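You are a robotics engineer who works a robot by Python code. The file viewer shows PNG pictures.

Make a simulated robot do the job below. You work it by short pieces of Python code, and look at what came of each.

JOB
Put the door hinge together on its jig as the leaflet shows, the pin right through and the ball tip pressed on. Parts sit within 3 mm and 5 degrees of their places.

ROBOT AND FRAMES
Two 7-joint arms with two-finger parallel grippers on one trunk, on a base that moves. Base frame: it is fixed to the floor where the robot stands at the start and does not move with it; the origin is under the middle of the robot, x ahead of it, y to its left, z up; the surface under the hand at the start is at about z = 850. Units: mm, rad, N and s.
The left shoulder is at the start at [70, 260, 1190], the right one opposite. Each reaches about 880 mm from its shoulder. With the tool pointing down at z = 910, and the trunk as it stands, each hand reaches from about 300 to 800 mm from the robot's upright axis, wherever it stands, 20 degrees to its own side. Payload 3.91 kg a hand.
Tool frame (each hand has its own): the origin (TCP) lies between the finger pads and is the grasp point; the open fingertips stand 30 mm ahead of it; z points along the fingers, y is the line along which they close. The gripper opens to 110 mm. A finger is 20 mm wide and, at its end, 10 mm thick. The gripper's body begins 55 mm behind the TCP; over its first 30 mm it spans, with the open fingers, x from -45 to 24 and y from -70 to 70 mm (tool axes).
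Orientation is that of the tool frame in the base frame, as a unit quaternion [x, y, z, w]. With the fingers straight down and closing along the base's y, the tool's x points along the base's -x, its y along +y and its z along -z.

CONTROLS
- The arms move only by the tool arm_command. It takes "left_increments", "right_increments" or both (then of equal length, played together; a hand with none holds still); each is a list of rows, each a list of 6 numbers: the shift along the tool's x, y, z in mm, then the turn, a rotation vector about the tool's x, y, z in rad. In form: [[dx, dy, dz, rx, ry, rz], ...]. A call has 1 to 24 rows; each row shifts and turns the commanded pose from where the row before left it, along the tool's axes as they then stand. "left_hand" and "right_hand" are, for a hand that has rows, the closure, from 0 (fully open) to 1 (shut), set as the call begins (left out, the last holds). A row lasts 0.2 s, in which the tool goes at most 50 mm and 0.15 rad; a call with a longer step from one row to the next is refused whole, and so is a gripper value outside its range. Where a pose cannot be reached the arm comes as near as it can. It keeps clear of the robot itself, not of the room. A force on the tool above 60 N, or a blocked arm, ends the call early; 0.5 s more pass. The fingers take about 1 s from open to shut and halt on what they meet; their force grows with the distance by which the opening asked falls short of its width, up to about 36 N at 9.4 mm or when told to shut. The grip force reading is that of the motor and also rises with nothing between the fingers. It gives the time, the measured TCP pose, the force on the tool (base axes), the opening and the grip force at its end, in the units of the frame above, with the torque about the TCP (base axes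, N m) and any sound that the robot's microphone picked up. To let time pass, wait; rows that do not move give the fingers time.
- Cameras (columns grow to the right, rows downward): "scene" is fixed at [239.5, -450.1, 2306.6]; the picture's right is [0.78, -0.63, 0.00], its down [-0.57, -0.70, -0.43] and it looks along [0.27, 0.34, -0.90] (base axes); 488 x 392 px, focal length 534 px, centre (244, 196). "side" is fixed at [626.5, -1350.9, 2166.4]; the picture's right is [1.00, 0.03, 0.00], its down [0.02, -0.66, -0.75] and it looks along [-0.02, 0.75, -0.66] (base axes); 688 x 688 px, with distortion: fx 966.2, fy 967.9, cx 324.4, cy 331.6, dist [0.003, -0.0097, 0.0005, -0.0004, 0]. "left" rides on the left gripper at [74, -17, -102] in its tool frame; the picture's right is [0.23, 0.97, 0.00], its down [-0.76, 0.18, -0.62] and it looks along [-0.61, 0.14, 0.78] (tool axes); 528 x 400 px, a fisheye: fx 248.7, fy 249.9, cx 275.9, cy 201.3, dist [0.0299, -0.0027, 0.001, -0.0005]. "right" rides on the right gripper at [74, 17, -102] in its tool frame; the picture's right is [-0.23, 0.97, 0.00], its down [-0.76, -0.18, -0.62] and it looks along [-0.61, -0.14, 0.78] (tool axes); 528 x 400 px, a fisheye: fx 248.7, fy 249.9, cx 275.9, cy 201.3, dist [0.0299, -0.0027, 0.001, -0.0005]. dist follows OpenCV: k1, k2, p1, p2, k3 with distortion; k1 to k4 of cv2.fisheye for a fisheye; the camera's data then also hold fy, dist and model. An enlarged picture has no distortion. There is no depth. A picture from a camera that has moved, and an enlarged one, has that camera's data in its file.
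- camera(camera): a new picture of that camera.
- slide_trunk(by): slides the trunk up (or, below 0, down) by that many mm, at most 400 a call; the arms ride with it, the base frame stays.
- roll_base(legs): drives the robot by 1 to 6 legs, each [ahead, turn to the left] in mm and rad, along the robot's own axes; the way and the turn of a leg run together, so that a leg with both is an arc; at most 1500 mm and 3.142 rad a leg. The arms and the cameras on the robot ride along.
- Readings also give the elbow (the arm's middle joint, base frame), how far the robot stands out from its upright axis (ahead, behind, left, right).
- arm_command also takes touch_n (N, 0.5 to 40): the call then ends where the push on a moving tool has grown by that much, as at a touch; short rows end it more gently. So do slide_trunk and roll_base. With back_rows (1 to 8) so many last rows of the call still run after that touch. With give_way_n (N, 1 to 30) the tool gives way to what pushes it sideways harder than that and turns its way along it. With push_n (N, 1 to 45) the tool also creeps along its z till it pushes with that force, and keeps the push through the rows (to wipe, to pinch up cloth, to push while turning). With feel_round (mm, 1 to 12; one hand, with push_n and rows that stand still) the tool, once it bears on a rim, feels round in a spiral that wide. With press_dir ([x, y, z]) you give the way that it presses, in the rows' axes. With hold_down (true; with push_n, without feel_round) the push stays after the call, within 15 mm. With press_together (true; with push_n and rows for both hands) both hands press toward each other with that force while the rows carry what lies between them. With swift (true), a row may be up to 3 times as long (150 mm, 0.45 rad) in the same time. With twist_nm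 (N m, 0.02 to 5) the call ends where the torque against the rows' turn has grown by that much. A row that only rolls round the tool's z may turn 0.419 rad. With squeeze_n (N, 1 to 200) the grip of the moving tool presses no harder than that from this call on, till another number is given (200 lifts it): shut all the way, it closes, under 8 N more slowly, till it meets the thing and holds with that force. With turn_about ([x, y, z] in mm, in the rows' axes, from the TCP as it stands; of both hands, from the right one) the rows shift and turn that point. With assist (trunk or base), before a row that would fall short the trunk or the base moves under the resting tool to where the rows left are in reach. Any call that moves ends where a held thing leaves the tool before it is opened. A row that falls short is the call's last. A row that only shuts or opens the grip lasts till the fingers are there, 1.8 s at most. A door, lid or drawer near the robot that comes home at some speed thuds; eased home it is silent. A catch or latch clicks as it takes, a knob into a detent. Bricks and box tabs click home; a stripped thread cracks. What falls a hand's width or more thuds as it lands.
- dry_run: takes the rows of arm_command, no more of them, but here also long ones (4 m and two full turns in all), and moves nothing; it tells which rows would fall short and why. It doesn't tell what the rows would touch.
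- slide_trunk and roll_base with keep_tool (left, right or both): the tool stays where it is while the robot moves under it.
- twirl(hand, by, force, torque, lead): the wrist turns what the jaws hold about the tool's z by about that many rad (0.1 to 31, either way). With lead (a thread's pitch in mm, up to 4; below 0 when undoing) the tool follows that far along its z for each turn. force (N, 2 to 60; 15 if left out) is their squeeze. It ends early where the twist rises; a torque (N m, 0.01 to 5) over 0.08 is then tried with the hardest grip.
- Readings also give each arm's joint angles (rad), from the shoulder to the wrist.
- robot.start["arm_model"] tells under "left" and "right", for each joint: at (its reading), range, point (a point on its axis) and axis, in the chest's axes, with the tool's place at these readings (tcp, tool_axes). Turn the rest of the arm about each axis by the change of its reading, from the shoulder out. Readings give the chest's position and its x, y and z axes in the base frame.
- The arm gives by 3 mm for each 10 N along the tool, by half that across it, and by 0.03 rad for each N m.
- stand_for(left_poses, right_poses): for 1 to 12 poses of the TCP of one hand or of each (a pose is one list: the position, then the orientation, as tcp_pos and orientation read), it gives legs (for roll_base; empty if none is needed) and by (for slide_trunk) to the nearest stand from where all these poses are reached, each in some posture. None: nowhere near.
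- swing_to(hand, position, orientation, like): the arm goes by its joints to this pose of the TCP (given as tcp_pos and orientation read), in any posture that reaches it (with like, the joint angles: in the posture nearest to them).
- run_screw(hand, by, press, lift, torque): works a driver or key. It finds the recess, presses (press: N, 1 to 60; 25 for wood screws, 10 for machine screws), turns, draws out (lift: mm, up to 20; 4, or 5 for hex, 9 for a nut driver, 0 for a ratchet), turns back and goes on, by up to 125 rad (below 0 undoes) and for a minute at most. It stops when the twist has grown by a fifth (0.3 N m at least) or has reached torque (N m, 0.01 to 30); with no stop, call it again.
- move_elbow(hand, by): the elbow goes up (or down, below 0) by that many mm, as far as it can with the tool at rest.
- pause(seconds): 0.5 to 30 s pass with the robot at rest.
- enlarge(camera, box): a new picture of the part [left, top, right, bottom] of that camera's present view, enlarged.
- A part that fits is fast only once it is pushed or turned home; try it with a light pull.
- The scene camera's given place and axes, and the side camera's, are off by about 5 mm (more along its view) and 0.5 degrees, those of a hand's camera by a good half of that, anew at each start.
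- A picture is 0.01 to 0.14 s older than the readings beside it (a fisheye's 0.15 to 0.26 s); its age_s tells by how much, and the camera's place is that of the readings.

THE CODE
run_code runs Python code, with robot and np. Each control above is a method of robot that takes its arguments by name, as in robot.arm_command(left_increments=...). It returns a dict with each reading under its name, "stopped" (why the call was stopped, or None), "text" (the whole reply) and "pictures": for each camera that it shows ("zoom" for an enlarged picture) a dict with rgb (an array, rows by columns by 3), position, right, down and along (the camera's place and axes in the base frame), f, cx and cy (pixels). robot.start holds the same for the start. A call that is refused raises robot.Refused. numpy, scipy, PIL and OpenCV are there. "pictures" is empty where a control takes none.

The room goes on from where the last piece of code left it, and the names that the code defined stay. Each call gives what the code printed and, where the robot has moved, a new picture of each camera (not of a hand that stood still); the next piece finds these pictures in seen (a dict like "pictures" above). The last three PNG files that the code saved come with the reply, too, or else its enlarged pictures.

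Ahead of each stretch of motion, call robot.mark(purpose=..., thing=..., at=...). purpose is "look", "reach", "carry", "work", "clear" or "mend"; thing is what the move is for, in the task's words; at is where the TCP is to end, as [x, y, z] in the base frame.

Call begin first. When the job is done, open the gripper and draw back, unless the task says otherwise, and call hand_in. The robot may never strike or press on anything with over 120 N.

Request:
begin()

```text
The code runs in /workdir/runs/start0.
t: 0.0
left_tcp_pos: [418.9, 425.4, 1127.2]
left_orientation: [0.0, 1.0, 0.0, 0.0]
left_ft_force: [-0.4, 0.2, 0.4]
left_torque: [0.0, 0.0, -0.02]
left_opening: 109.9
left_grasp_force: 0.0
left_joint angles: [-0.332, 2.379, 0.391, 2.046, -1.112, 0.623, 2.496]
left_elbow: [188.6, 513.2, 1449.1]
right_tcp_pos: [455.5, 35.6, 1106.0]
right_orientation: [0.001, 1.0, 0.0, 0.0]
right_ft_force: [0.2, 0.8, -0.8]
right_torque: [0.02, 0.03, -0.02]
right_opening: 110.1
right_grasp_force: 0.0
right_joint angles: [2.162, -0.079, -1.758, 1.602, -1.311, 0.581, -3.011]
right_elbow: [385.6, -198.3, 1392.6]
trunk travel left (down, up): [-700.0, 240.0]
robot x, y, heading: [-0.4, 2.1, -0.001]
stands out: [502.0, 284.0, 597.0, 323.0]
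chest position: [0.3, 1.0, 1189.8]
chest axes: [[1.0, 0.0, -0.0002], [0.0, 1.0, -0.0002], [0.0002, 0.0002, 1.0]]
at 0 s; pictures: scene, right, left, side
```

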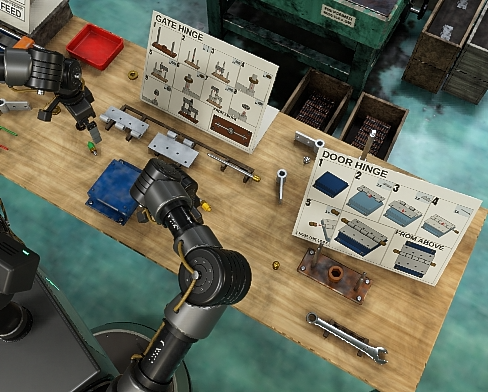

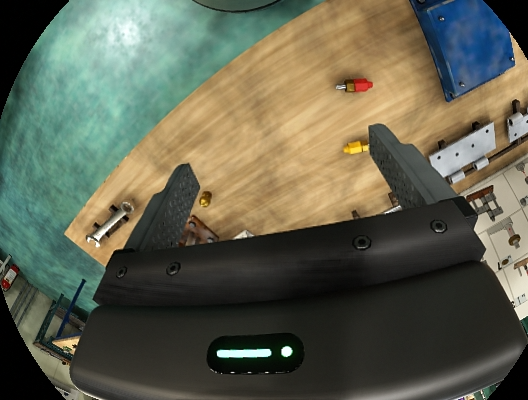

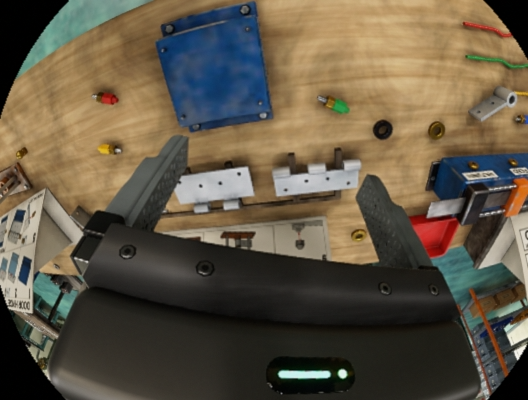

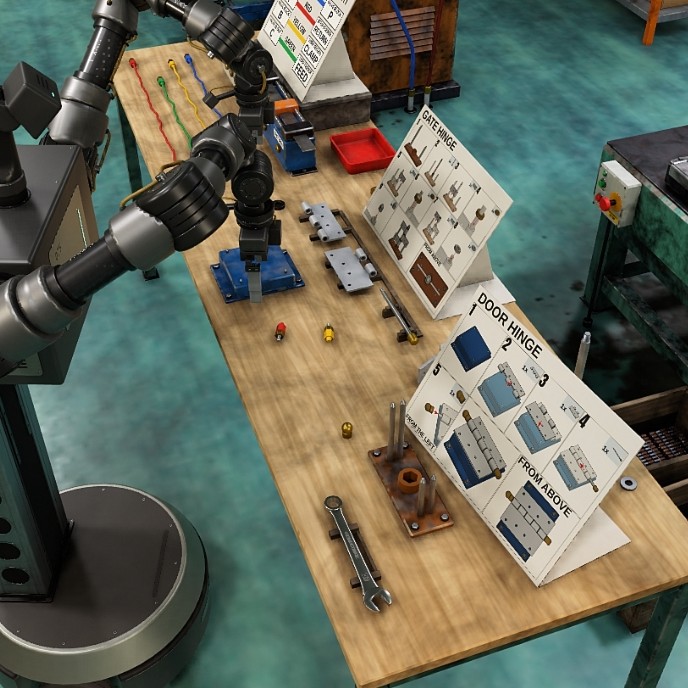

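```python
from PIL import Image
import cv2
def save(p,name): Image.fromarray(p['rgb'].astype(np.uint8)).save(name)
def zoom(cam,box,name=None):
    r=robot.enlarge(camera=cam,box=box); p=r['pictures']['zoom']
    if name: save(p,name)
    return p
z1=zoom('scene',[285,140,488,295],'a.png')
z2=zoom('side',[400,280,650,590],'b.png')
print({k:v for k,v in z1.items() if k!='rgb'}, z1['rgb'].shape)
print(robot.start.keys())
print({k:v for k,v in robot.start['pictures']['left'].items() if k!='rgb'})
```

```text
{'position': array([ 239.5, -450.1, 2306.6]), 'right': array([ 0.777 , -0.6296,  0.    ]), 'down': array([-0.567 , -0.6998, -0.4345]), 'along': array([ 0.2735,  0.3375, -0.9007]), 'f': 1284.3, 'cx': -98.6, 'cy': 144.3, 'age_s': 0.072} (392, 488, 3)
dict_keys(['stopped', 'text', 't', 'left_tcp_pos', 'left_orientation', 'left_ft_force', 'left_torque', 'left_opening', 'left_grasp_force', 'left_joint angles', 'left_elbow', 'right_tcp_pos', 'right_orientation', 'right_ft_force', 'right_torque', 'right_opening', 'right_grasp_force', 'right_joint angles', 'right_elbow', 'trunk travel left (down, up)', 'robot x, y, heading', 'stands out', 'chest position', 'chest axes', 'pictures', 'arm_model'])
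{'position': array([ 344. ,  409.4, 1232. ]), 'right': array([-0.2268,  0.974 ,  0.0019]), 'down': array([0.762 , 0.1762, 0.6231]), 'along': array([ 0.6065,  0.1427, -0.7822]), 'f': 248.7, 'cx': 275.9, 'cy': 201.3, 'fy': 249.9, 'dist': array([ 0.0299, -0.0027,  0.001 , -0.0005]), 'model': 'fisheye', 'age_s': 0.197}
at 0 s; pictures: a.png, b.png
```

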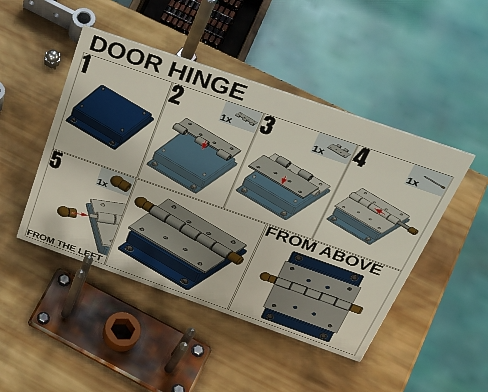

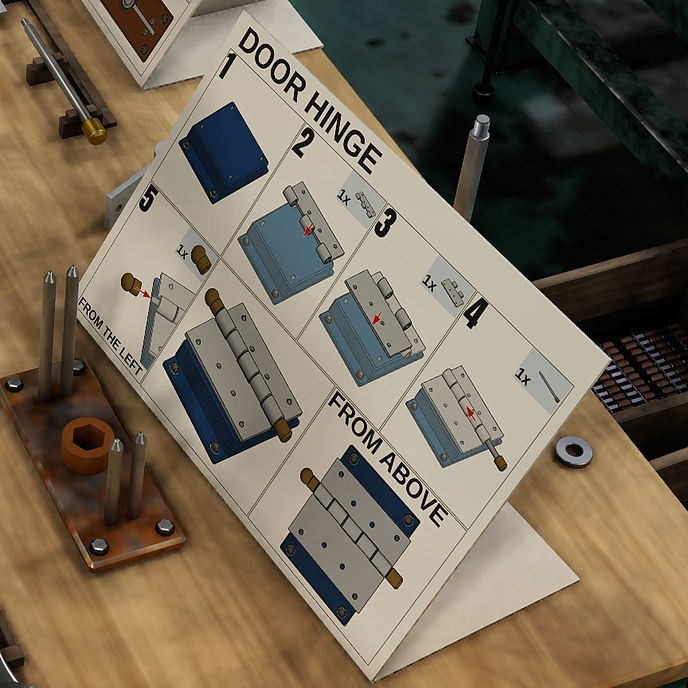

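```python
z=zoom('side',[445,320,545,420],'a.png')
z=zoom('side',[400,360,520,500],'b.png')
z=zoom('side',[490,390,610,565],'c.png')
```

```text
at 0 s; pictures: a.png, b.png, c.png
```

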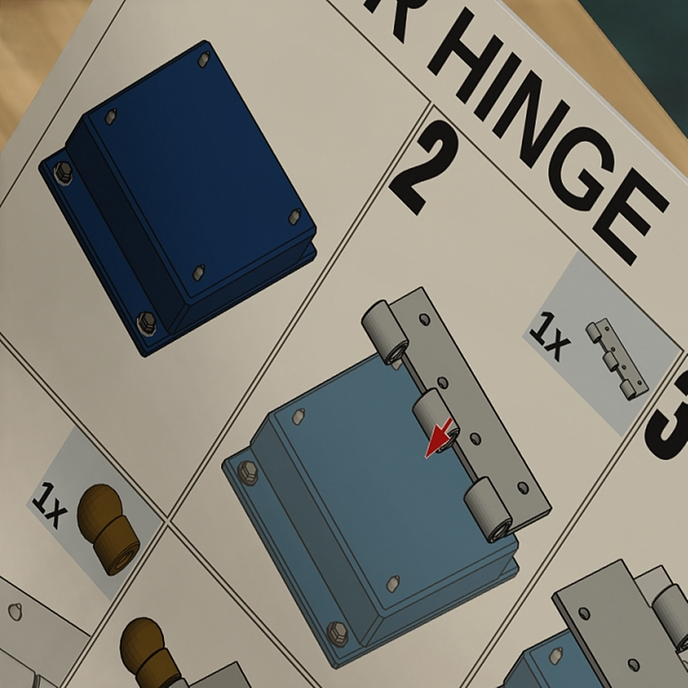

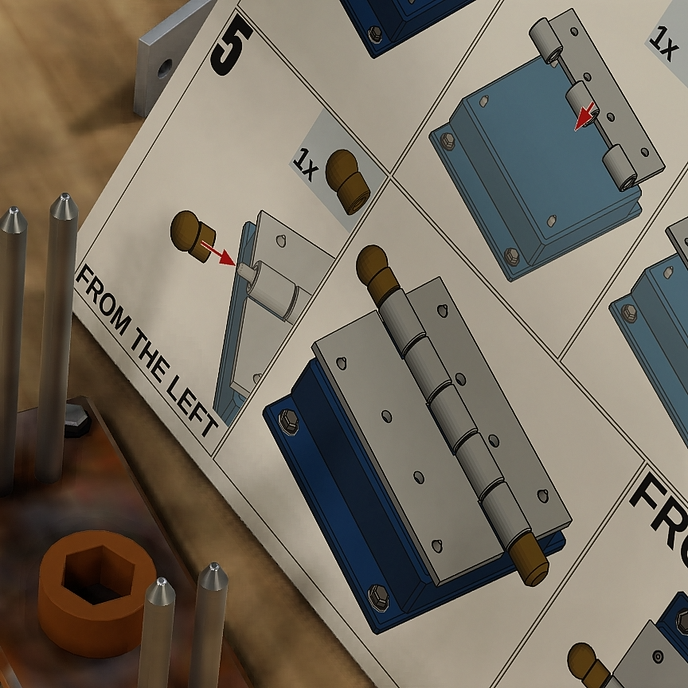

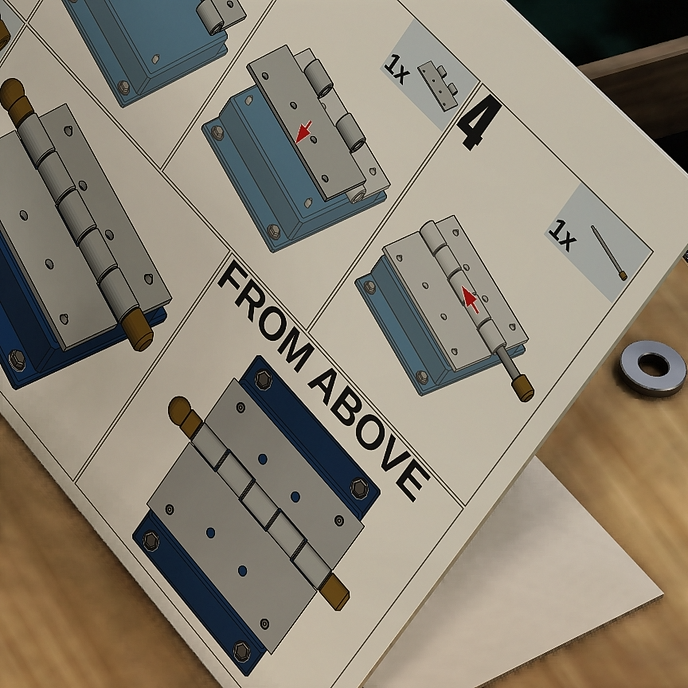

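```python
z=zoom('scene',[305,160,395,230],'a.png')
z=zoom('scene',[375,180,475,250],'b.png')
z=zoom('scene',[290,200,395,270],'c.png')
```

```text
at 0 s; pictures: a.png, b.png, c.png
```

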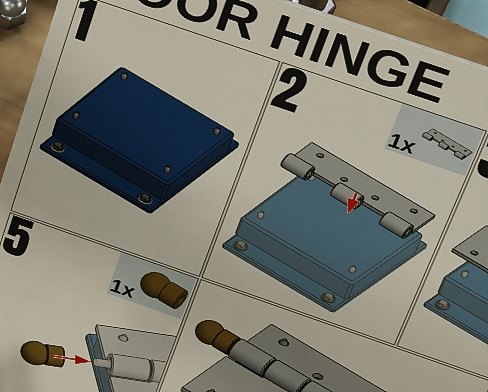

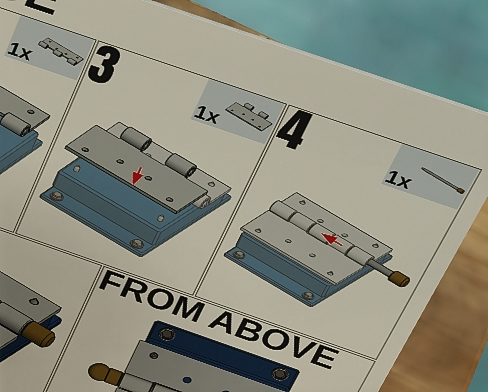

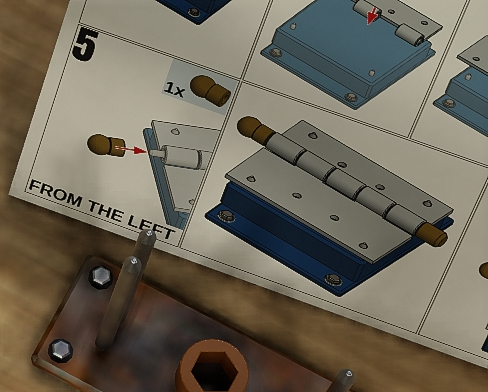

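```python
z=zoom('side',[195,180,435,370],'a.png')
z=zoom('scene',[70,85,280,245],'b.png')
z=zoom('left',[140,0,400,240],'c.png')
```

```text
at 0 s; pictures: a.png, b.png, c.png
```

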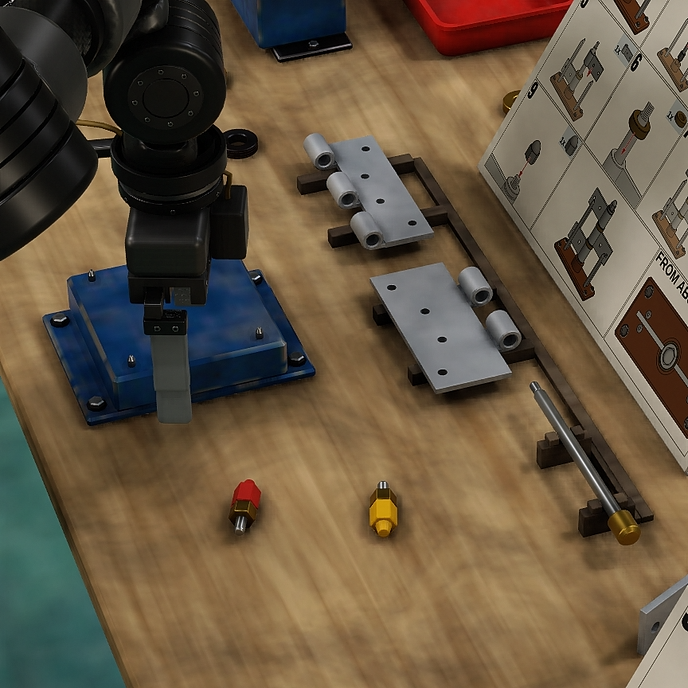

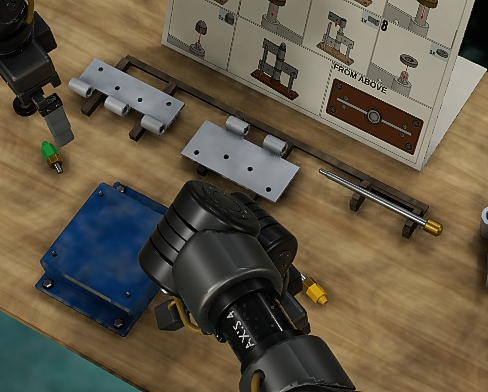

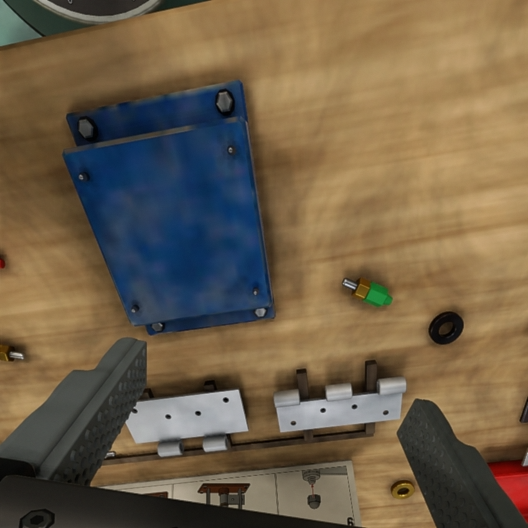

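```python
z=zoom('side',[322,405,372,455],'a.png')
z=zoom('scene',[250,245,300,285],'b.png')
z=zoom('right',[170,165,250,225],'c.png')
```

```text
at 0 s; pictures: a.png, b.png, c.png
```

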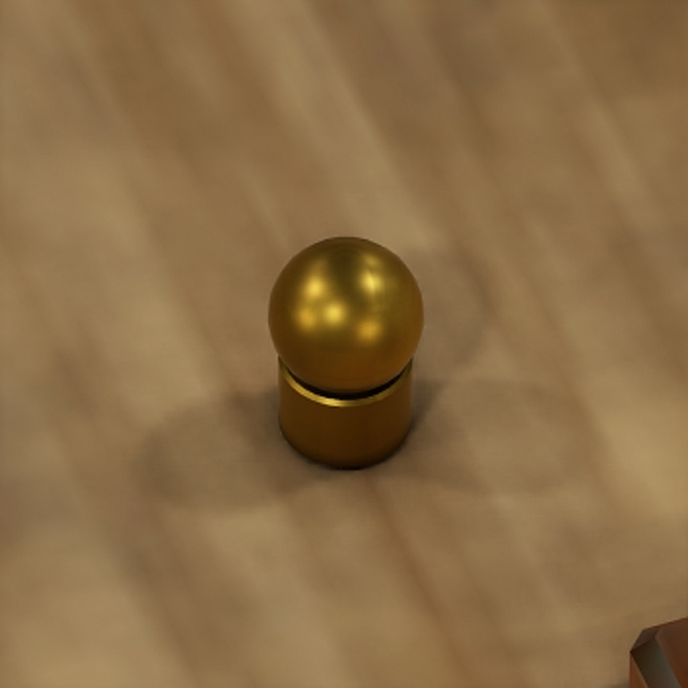

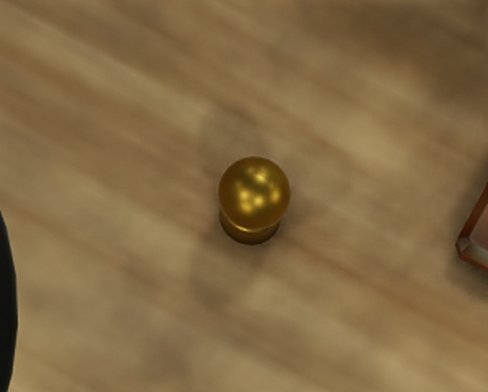

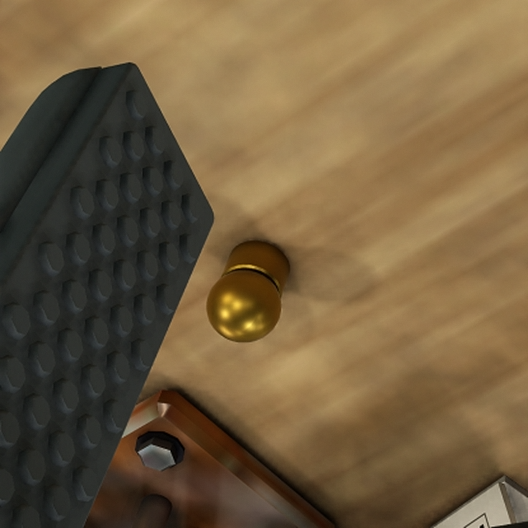

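```python
z=zoom('left',[330,70,528,260],'a.png')
z=zoom('scene',[0,20,160,170],'b.png')
z=zoom('scene',[250,110,400,230],'c.png')
```

```text
at 0 s; pictures: a.png, b.png, c.png
```

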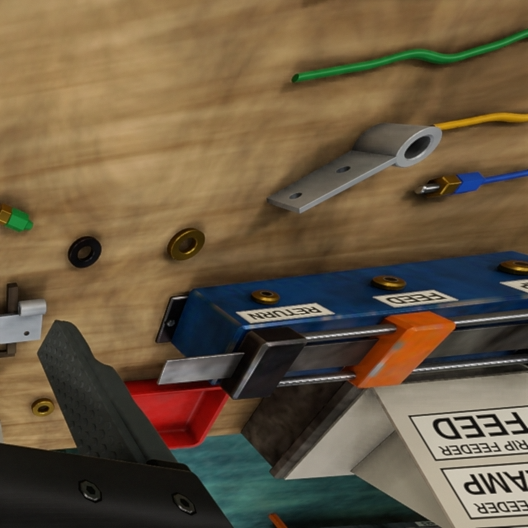

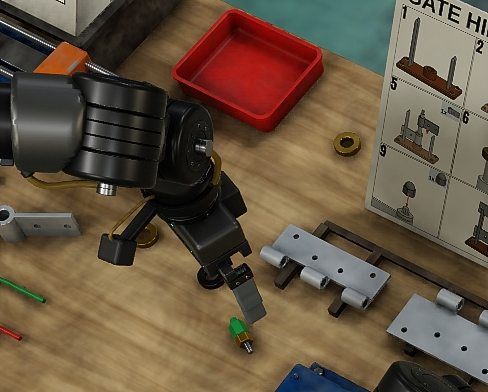

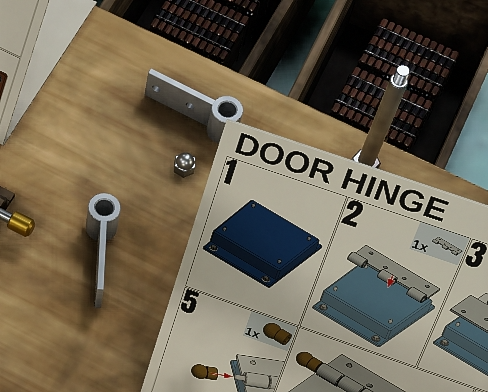

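```python
Z={}
def Zm(key,cam,box,fn=None):
    Z[key]=zoom(cam,box,fn); return Z[key]
def ray(p,u,v):
    fy=p.get('fy',p['f'])
    x=(u-p['cx'])/p['f']; y=(v-p['cy'])/fy
    if p.get('model')=='fisheye':
        q=cv2.fisheye.undistortPoints(np.array([[[x,y]]],float),np.eye(3),np.array(p['dist'],float).reshape(4,1))[0,0]; x,y=q
    elif 'dist' in p:
        q=cv2.undistortPoints(np.array([[[x,y]]],float),np.eye(3),np.array(p['dist'],float))[0,0]; x,y=q
    d=x*np.array(p['right'])+y*np.array(p['down'])+np.array(p['along'])
    return np.array(p['position'],float), d/np.linalg.norm(d)
def onz(p,u,v,z):
    o,d=ray(p,u,v); return o+d*(z-o[2])/d[2]
def tri(*obs):
    A=np.zeros((3,3));b=np.zeros(3);rs=[]
    for p,u,v in obs:
        o,d=ray(p,u,v); M=np.eye(3)-np.outer(d,d); A+=M;b+=M@o; rs.append((o,M))
    X=np.linalg.solve(A,b)
    return X,[round(float(np.linalg.norm(M@(X-o))),2) for o,M in rs]
def proj(p,X):
    X=np.array(X,float)-np.array(p['position'])
    c=np.array([X@np.array(p['right']),X@np.array(p['down']),X@np.array(p['along'])])
    x,y=c[0]/c[2],c[1]/c[2]
    if p.get('model')=='fisheye':
        r=np.hypot(c[0],c[1]); th=np.arctan2(r,c[2]); k=p['dist']
        td=th*(1+k[0]*th**2+k[1]*th**4+k[2]*th**6+k[3]*th**8)
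        x,y=c[0]/r*td,c[1]/r*td
    elif 'dist' in p:
        k=p['dist'];r2=x*x+y*y;f=1+k[0]*r2+k[1]*r2*r2+k[4]*r2**3
        x,y=x*f+2*k[2]*x*y+k[3]*(r2+2*x*x), y*f+k[2]*(r2+2*y*y)+2*k[3]*x*y
    return np.array([p['cx']+p['f']*x,p['cy']+p.get('fy',p['f'])*y])
np.set_printoptions(precision=2,suppress=True,linewidth=150)
Zm('jig_side','side',[205,230,315,340],'a.png')
Zm('jig_scene','scene',[78,152,160,228],'b.png')
Zm('jig_left','left',[148,0,288,140],'c.png')
for k in Z: print(k,{a:b for a,b in Z[k].items() if a!='rgb'})
```

```text
jig_side {'position': array([  626.5, -1350.9,  2166.4]), 'right': array([1.  , 0.03, 0.  ]), 'down': array([ 0.02, -0.66, -0.75]), 'along': array([-0.02,  0.75, -0.66]), 'f': 6044.5, 'cx': 746.7, 'cy': 634.9, 'age_s': 0.08}
jig_scene {'position': array([ 239.5, -450.1, 2306.6]), 'right': array([ 0.78, -0.63,  0.  ]), 'down': array([-0.57, -0.7 , -0.43]), 'along': array([ 0.27,  0.34, -0.9 ]), 'f': 2755.6, 'cx': 888.7, 'cy': 226.9, 'age_s': 0.072}
jig_left {'position': array([ 344. ,  409.4, 1232. ]), 'right': array([-0.23,  0.97,  0.  ]), 'down': array([0.76, 0.18, 0.62]), 'along': array([ 0.61,  0.14, -0.78]), 'f': 595.2, 'cx': 461.6, 'cy': 676.5, 'age_s': 0.197}
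at 0 s; pictures: a.png, b.png, c.png
```

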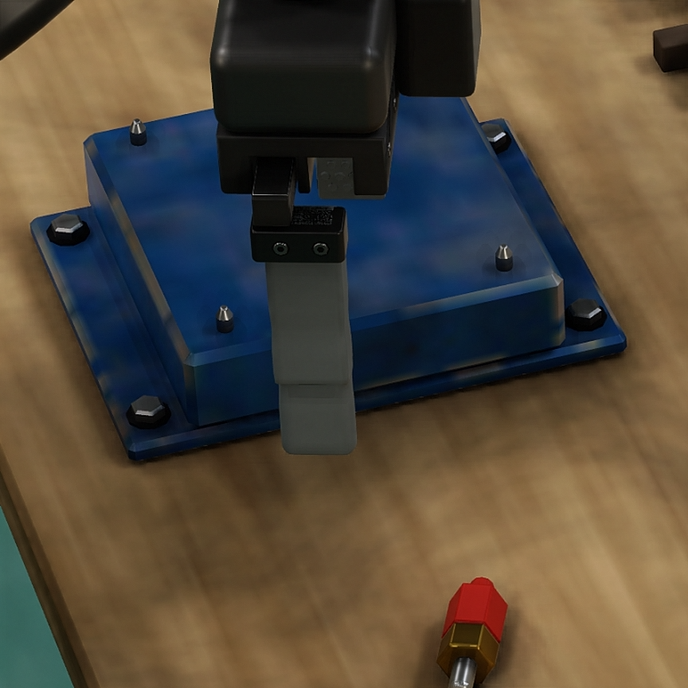

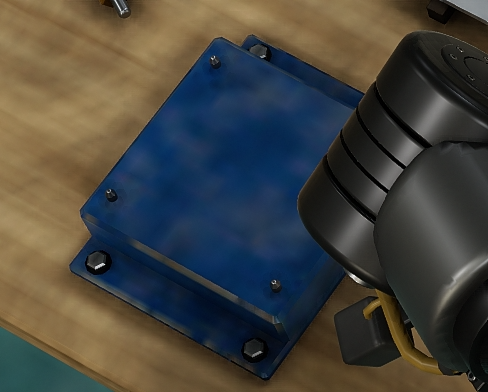

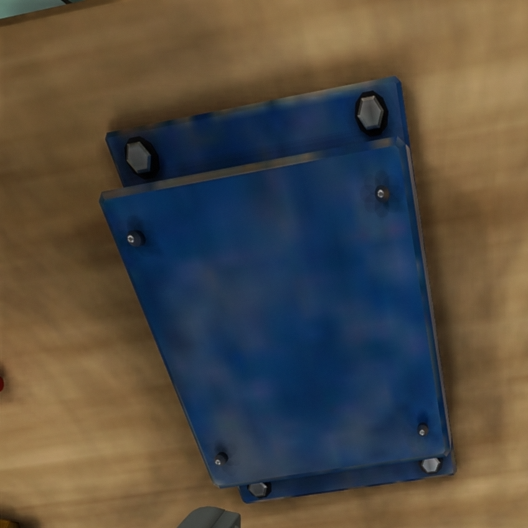

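```python
S,C,L=Z['jig_side'],Z['jig_scene'],Z['jig_left']
print('NL',tri((S,136,121),(C,109,190),(L,380,193.5)))
print('NR',tri((S,224,308),(C,275,282),(L,130.5,238.5)))
print('FL',tri((C,213,57.5),(L,422,432)))
print('FR',tri((S,504,247),(L,218,461)))
Zm('A_side','side',[290,190,360,260],'a.png')
Zm('A_scene','scene',[95,97,160,147],'b.png')
Zm('A_left','left',[265,135,370,215],'c.png')
```

```text
NL (array([346.68, 376.66, 896.31]), [8.42, 10.68, 3.15])
NR (array([388.24, 268.76, 897.45]), [8.69, 10.6, 2.59])
FL (array([434.39, 409.55, 906.33]), [6.33, 6.33])
FR (array([487.42, 304.21, 898.16]), [3.16, 3.16])
at 0 s; pictures: a.png, b.png, c.png
```

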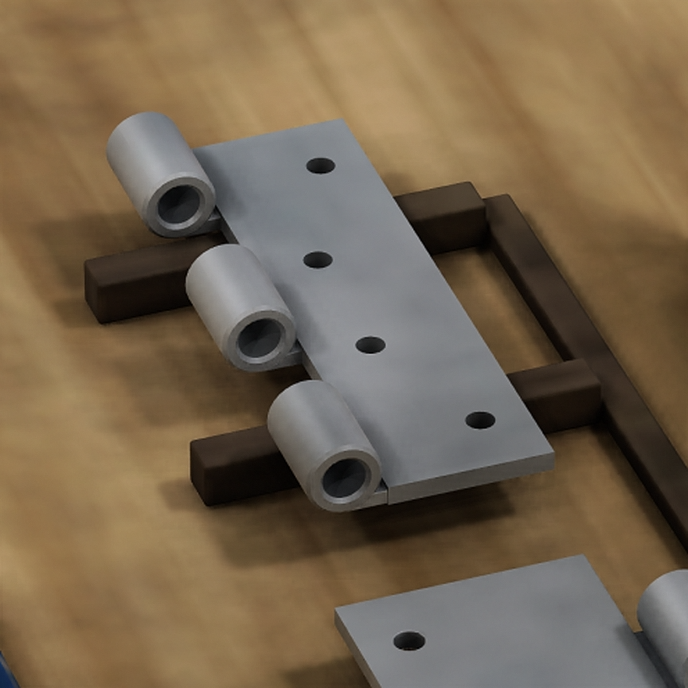

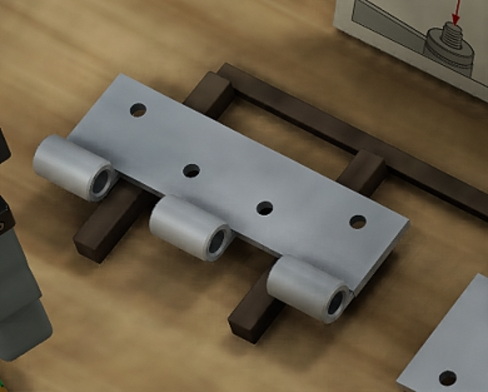

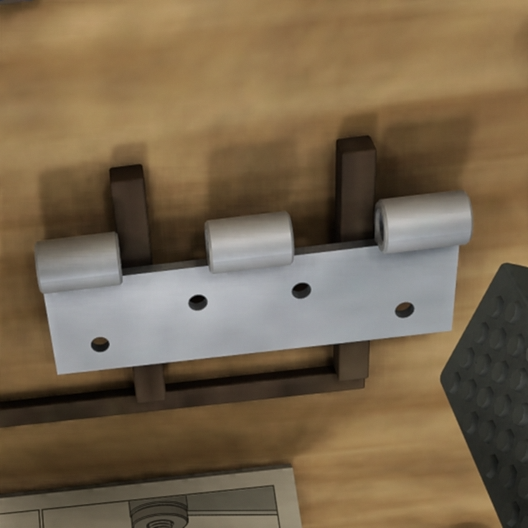

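```python
Zm('B_side','side',[315,235,385,305],'a.png')
Zm('B_scene','scene',[140,122,205,174],'b.png')
Zm('B_left','left',[170,150,265,225],'c.png')
```

```text
at 0 s; pictures: a.png, b.png, c.png
```

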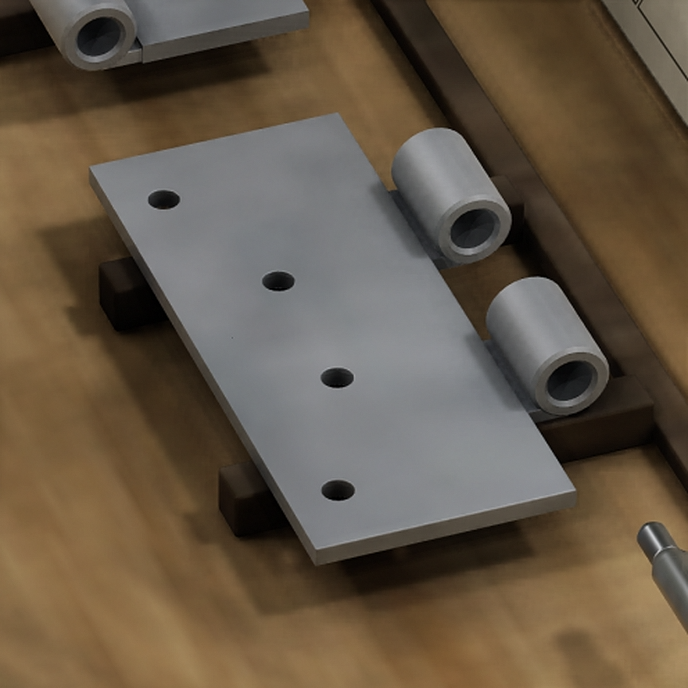

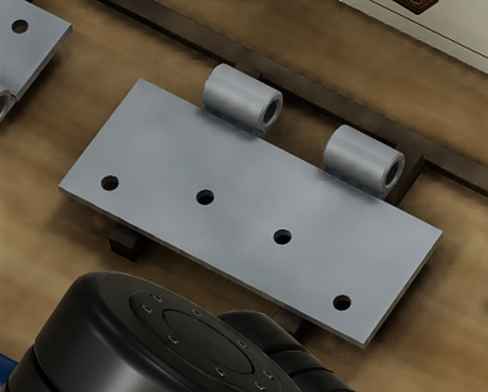

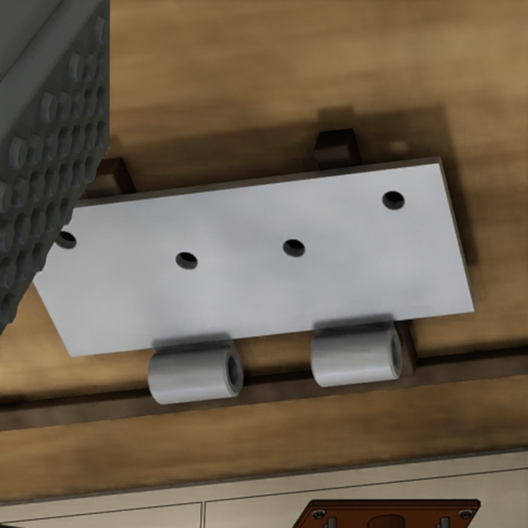

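```python
Zm('P_side','side',[365,280,435,350],'a.png')
Zm('P_scene','scene',[200,140,266,193],'b.png')
Zm('R_right','right',[400,0,528,200],'c.png')
```

```text
at 0 s; pictures: a.png, b.png, c.png
```

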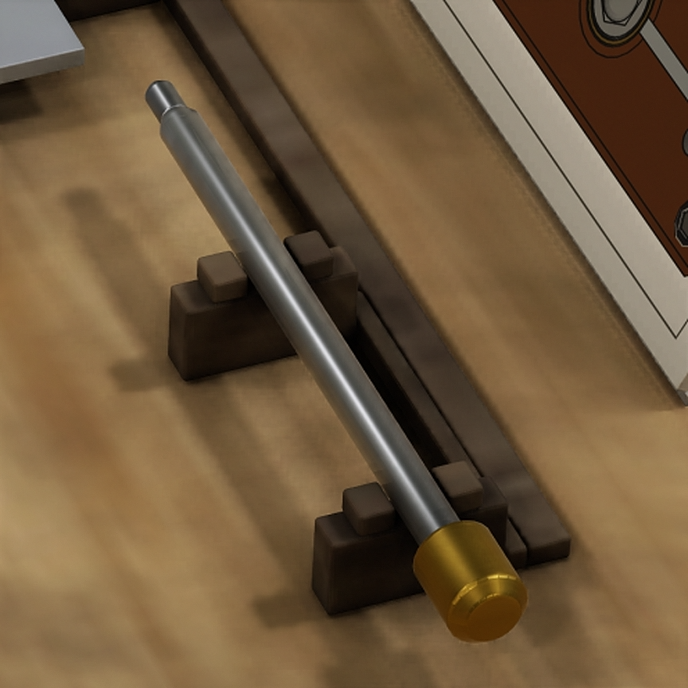

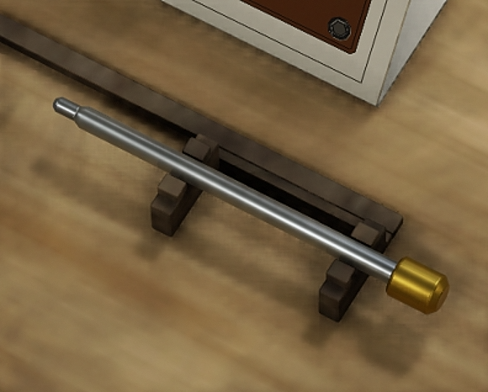

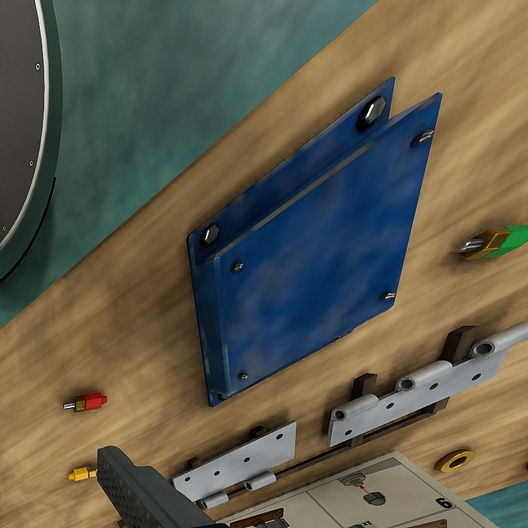

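```python
from scipy.spatial.transform import Rotation as Rot
def pose(r,h): return np.array(r[h+'_tcp_pos'],float), Rot.from_quat(r[h+'_orientation']).as_matrix()
st=robot.start
def overlay(p,pts,fn,lines=None,scale=1):
    im=np.ascontiguousarray(p['rgb'].astype(np.uint8)).copy()
    if scale!=1: im=cv2.resize(im,None,fx=scale,fy=scale,interpolation=cv2.INTER_CUBIC)
    def P(X):
        u=(proj(p,X)+0.5)*scale-0.5; return (int(round(u[0]*16)),int(round(u[1]*16)))
    for X in pts:
        try: cv2.circle(im,P(X),32,(255,0,0),1,cv2.LINE_AA,4)
        except Exception as e: pass
    for l in (lines or []):
        for a,b in zip(l[:-1],l[1:]):
            try: cv2.line(im,P(a),P(b),(0,255,0),1,cv2.LINE_AA,4)
            except Exception as e: pass
    Image.fromarray(im).save(fn)
def fing(r,h):
    t,R=pose(r,h); o=r[h+'_opening']/2
    ls=[]
    for s in(-1,1):
        ls.append([t+R@np.array(v) for v in [(10,s*o,-10),(10,s*o,30),(-10,s*o,30),(-10,s*o,-10)]])
        ls.append([t+R@np.array(v) for v in [(10,s*o,30),(10,s*(o+10),30),(-10,s*(o+10),30),(-10,s*o,30)]])
    return ls
Zm('fL1','left',[110,120,210,220]); Zm('fL2','left',[340,160,440,260])
overlay(Z['fL1'],[],'a.png',fing(st,'left')); overlay(Z['fL2'],[],'b.png',fing(st,'left'))
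overlay(Z['jig_side'],[],'c.png',fing(st,'right'))
print(st['text'][:1500])
print(st['arm_model'])
```

```text
t: 0.0
left_tcp_pos: [418.9, 425.4, 1127.2]
left_orientation: [0.0, 1.0, 0.0, 0.0]
left_ft_force: [-0.4, 0.2, 0.4]
left_torque: [0.0, 0.0, -0.02]
left_opening: 109.9
left_grasp_force: 0.0
left_joint angles: [-0.332, 2.379, 0.391, 2.046, -1.112, 0.623, 2.496]
left_elbow: [188.6, 513.2, 1449.1]
right_tcp_pos: [455.5, 35.6, 1106.0]
right_orientation: [0.001, 1.0, 0.0, 0.0]
right_ft_force: [0.2, 0.8, -0.8]
right_torque: [0.02, 0.03, -0.02]
right_opening: 110.1
right_grasp_force: 0.0
right_joint angles: [2.162, -0.079, -1.758, 1.602, -1.311, 0.581, -3.011]
right_elbow: [385.6, -198.3, 1392.6]
trunk travel left (down, up): [-700.0, 240.0]
robot x, y, heading: [-0.4, 2.1, -0.001]
stands out: [502.0, 284.0, 597.0, 323.0]
chest position: [0.3, 1.0, 1189.8]
chest axes: [[1.0, 0.0, -0.0002], [0.0, 1.0, -0.0002], [0.0002, 0.0002, 1.0]]
{'left': {'at': [-0.33091, 2.37888, 0.39008, 2.0464, -1.1123, 0.62361, 2.49634], 'range': [[-1.15192, 2.96706], [-0.40143, 2.56563], [-2.56563, 2.56563], [0.03491, 2.51327], [-1.46608, 1.46608], [-2.00713, 2.00713], [-3.00197, 3.00197]], 'point': [[69.8, 187.5, 0.1], [69.8, 259.9, 0.1], [96.5, 338.3, 77.8], [188.4, 512.8, 257.3], [381.7, 397.8, 192.1], [417.8, 425.0, 129.2], [417.9, 425.0, 74.2]], 'axis': [[0.0, -1.0, -0.0002], [0.9458, 0.0001, -0.3247], [-0.2347, -0.6908, -0.6839], [0.1522, 0.6688, -0.7277], [-0.6482, -0.4883, -0.5843], [-0.6016, 0.7988, 0.0], [-0.0003, -0.0002, 1.0]], 'slides': [False, False, False, False, False, False, False], 'tcp': [417.9, 425.1, -60.8], 'tool_axes': [[-1.0, -0.0003, -0.0003], [-0.0003, 1.0, 0.0002], [0.0003, 0.0002, -1.0]]}, 'right': {'at': [2.16229, -0.07906, -1.75737, 1.60221, -1.31092, 0.58172, -3.00999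], 'range': [[-1.15192, 2.96706], [-0.40143, 2.56563], [-2.56563, 2.56563], [0.03491, 2.51327], [-1.46608, 1.46608], [-2.00713, 2.00713], [-3.00197, 3.00197]], 'point': [[69.8, -188.0, 0.0], [69.8, -260.4, 0.0], [163.7, -251.4, 63.1], [384.1, -200.2, 204.3], [412.8, 29.9, 171.6], [455.1, 35.5, 106.8], [455.1, 35.5, 51.8]], 'axis': [[0.0, -1.0, -0.0002], [0.5577, 0.0002, -0.83], [0.8274, 0.0789, 0.556], [-0.5602, 0.1847, 0.8075], [0.8282, 0.1096, 0.5496], [-0.1314, 0.9913, 0.0003], [0.0001, 0.0003, -1.0]], 'slides': [False, False, False, False, False, False, False], 'tcp': [455.1, 35.6, -83.2], 'tool_axes': [[-1.0, -0.0001, -0.0001], [-0.0001, 1.0, 0.0003], [0.0001, 0.0003, -1.0]]}}
at 0 s; pictures: a.png, b.png, c.png
```

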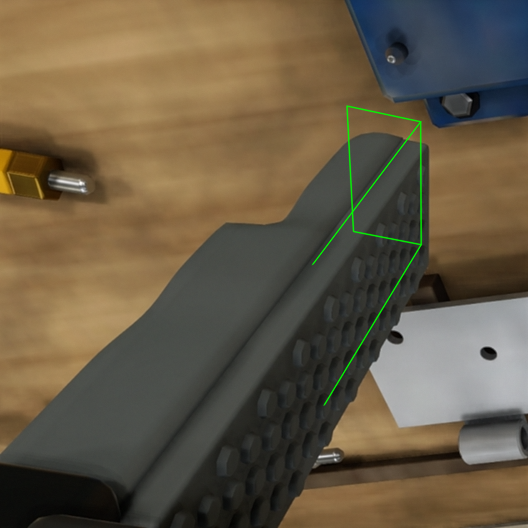

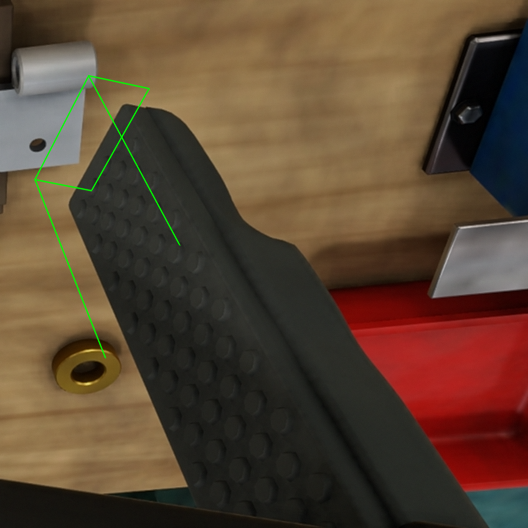

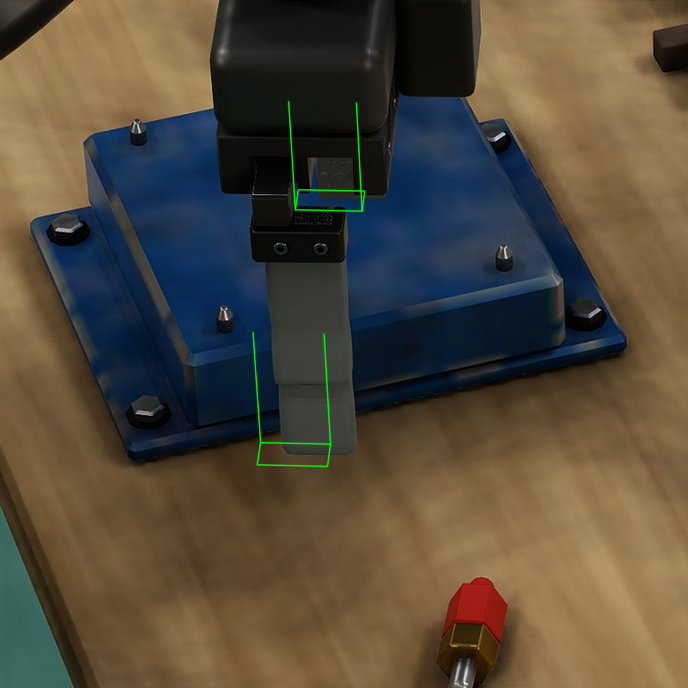

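```python
Zm('fR1','right',[130,140,230,240],'a.png'); Zm('fR2','right',[340,105,440,205],'b.png'); Zm('RB','right',[420,95,528,195],'c.png')
```

```text
at 0 s; pictures: a.png, b.png, c.png
```

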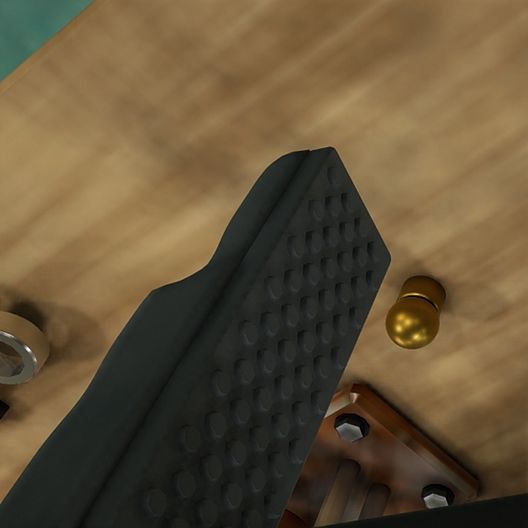

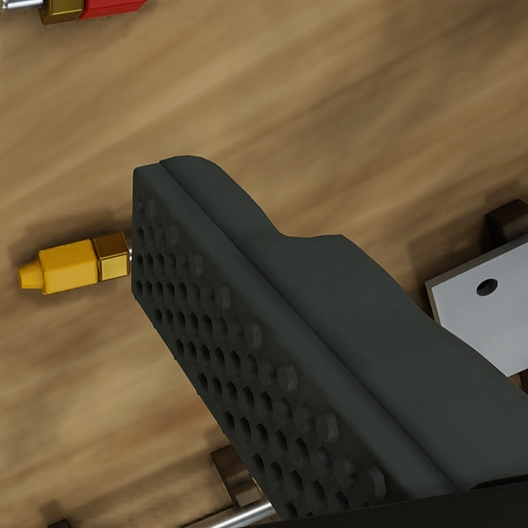

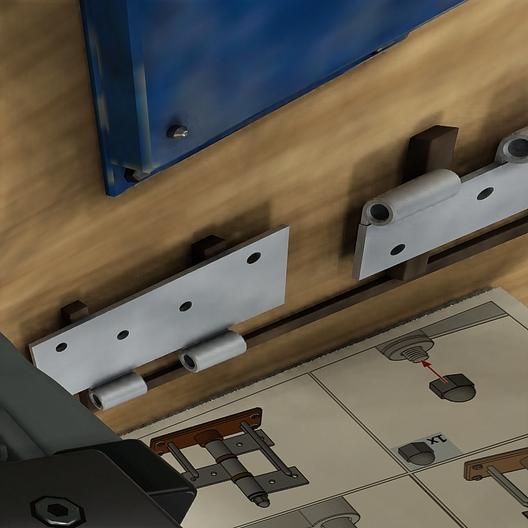

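```python
Zm('RJ','right',[405,0,528,110],'a.png'); Zm('fS','scene',[70,105,125,160],'b.png'); Zm('ball_side','side',[312,395,412,495],'c.png')
```

```text
at 0 s; pictures: a.png, b.png, c.png
```

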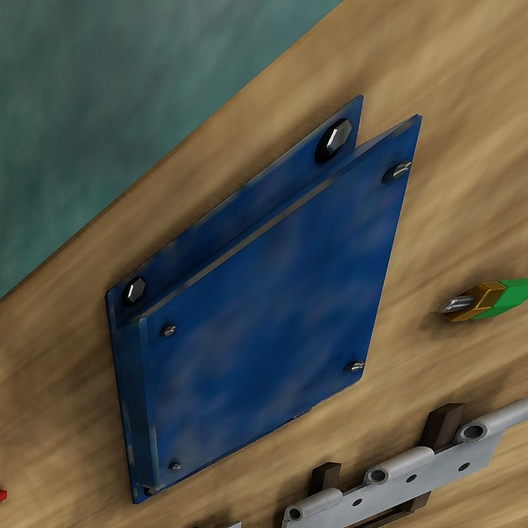

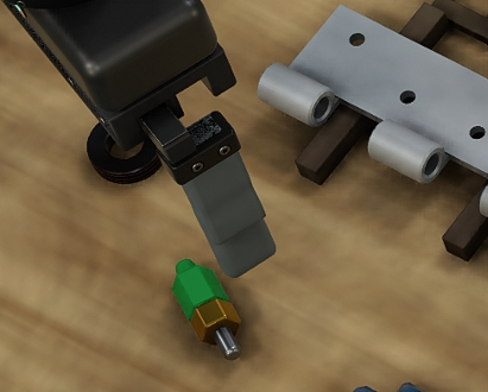

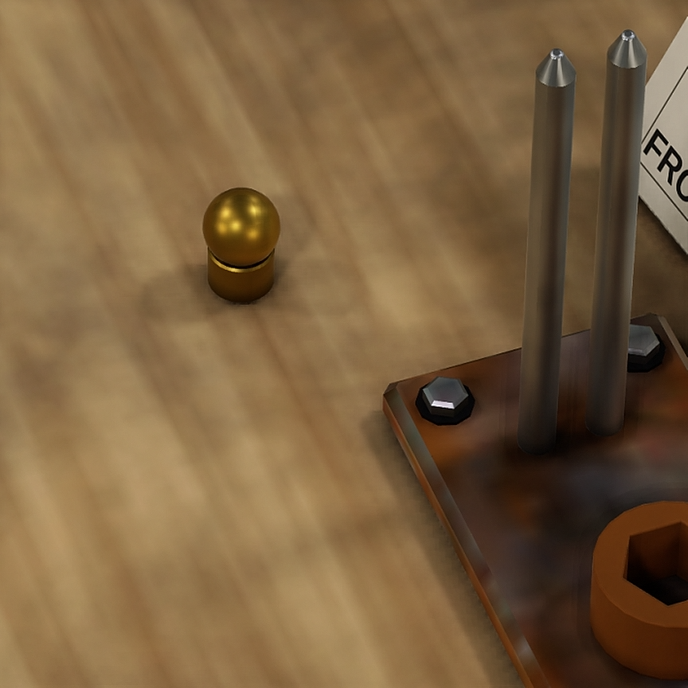

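```python
Zm('ball_scene','scene',[255,235,335,300],'a.png'); Zm('ball_left','left',[0,120,70,200],'b.png'); Zm('ball_right','right',[165,175,235,245],'c.png')
```

```text
at 0 s; pictures: a.png, b.png, c.png
```

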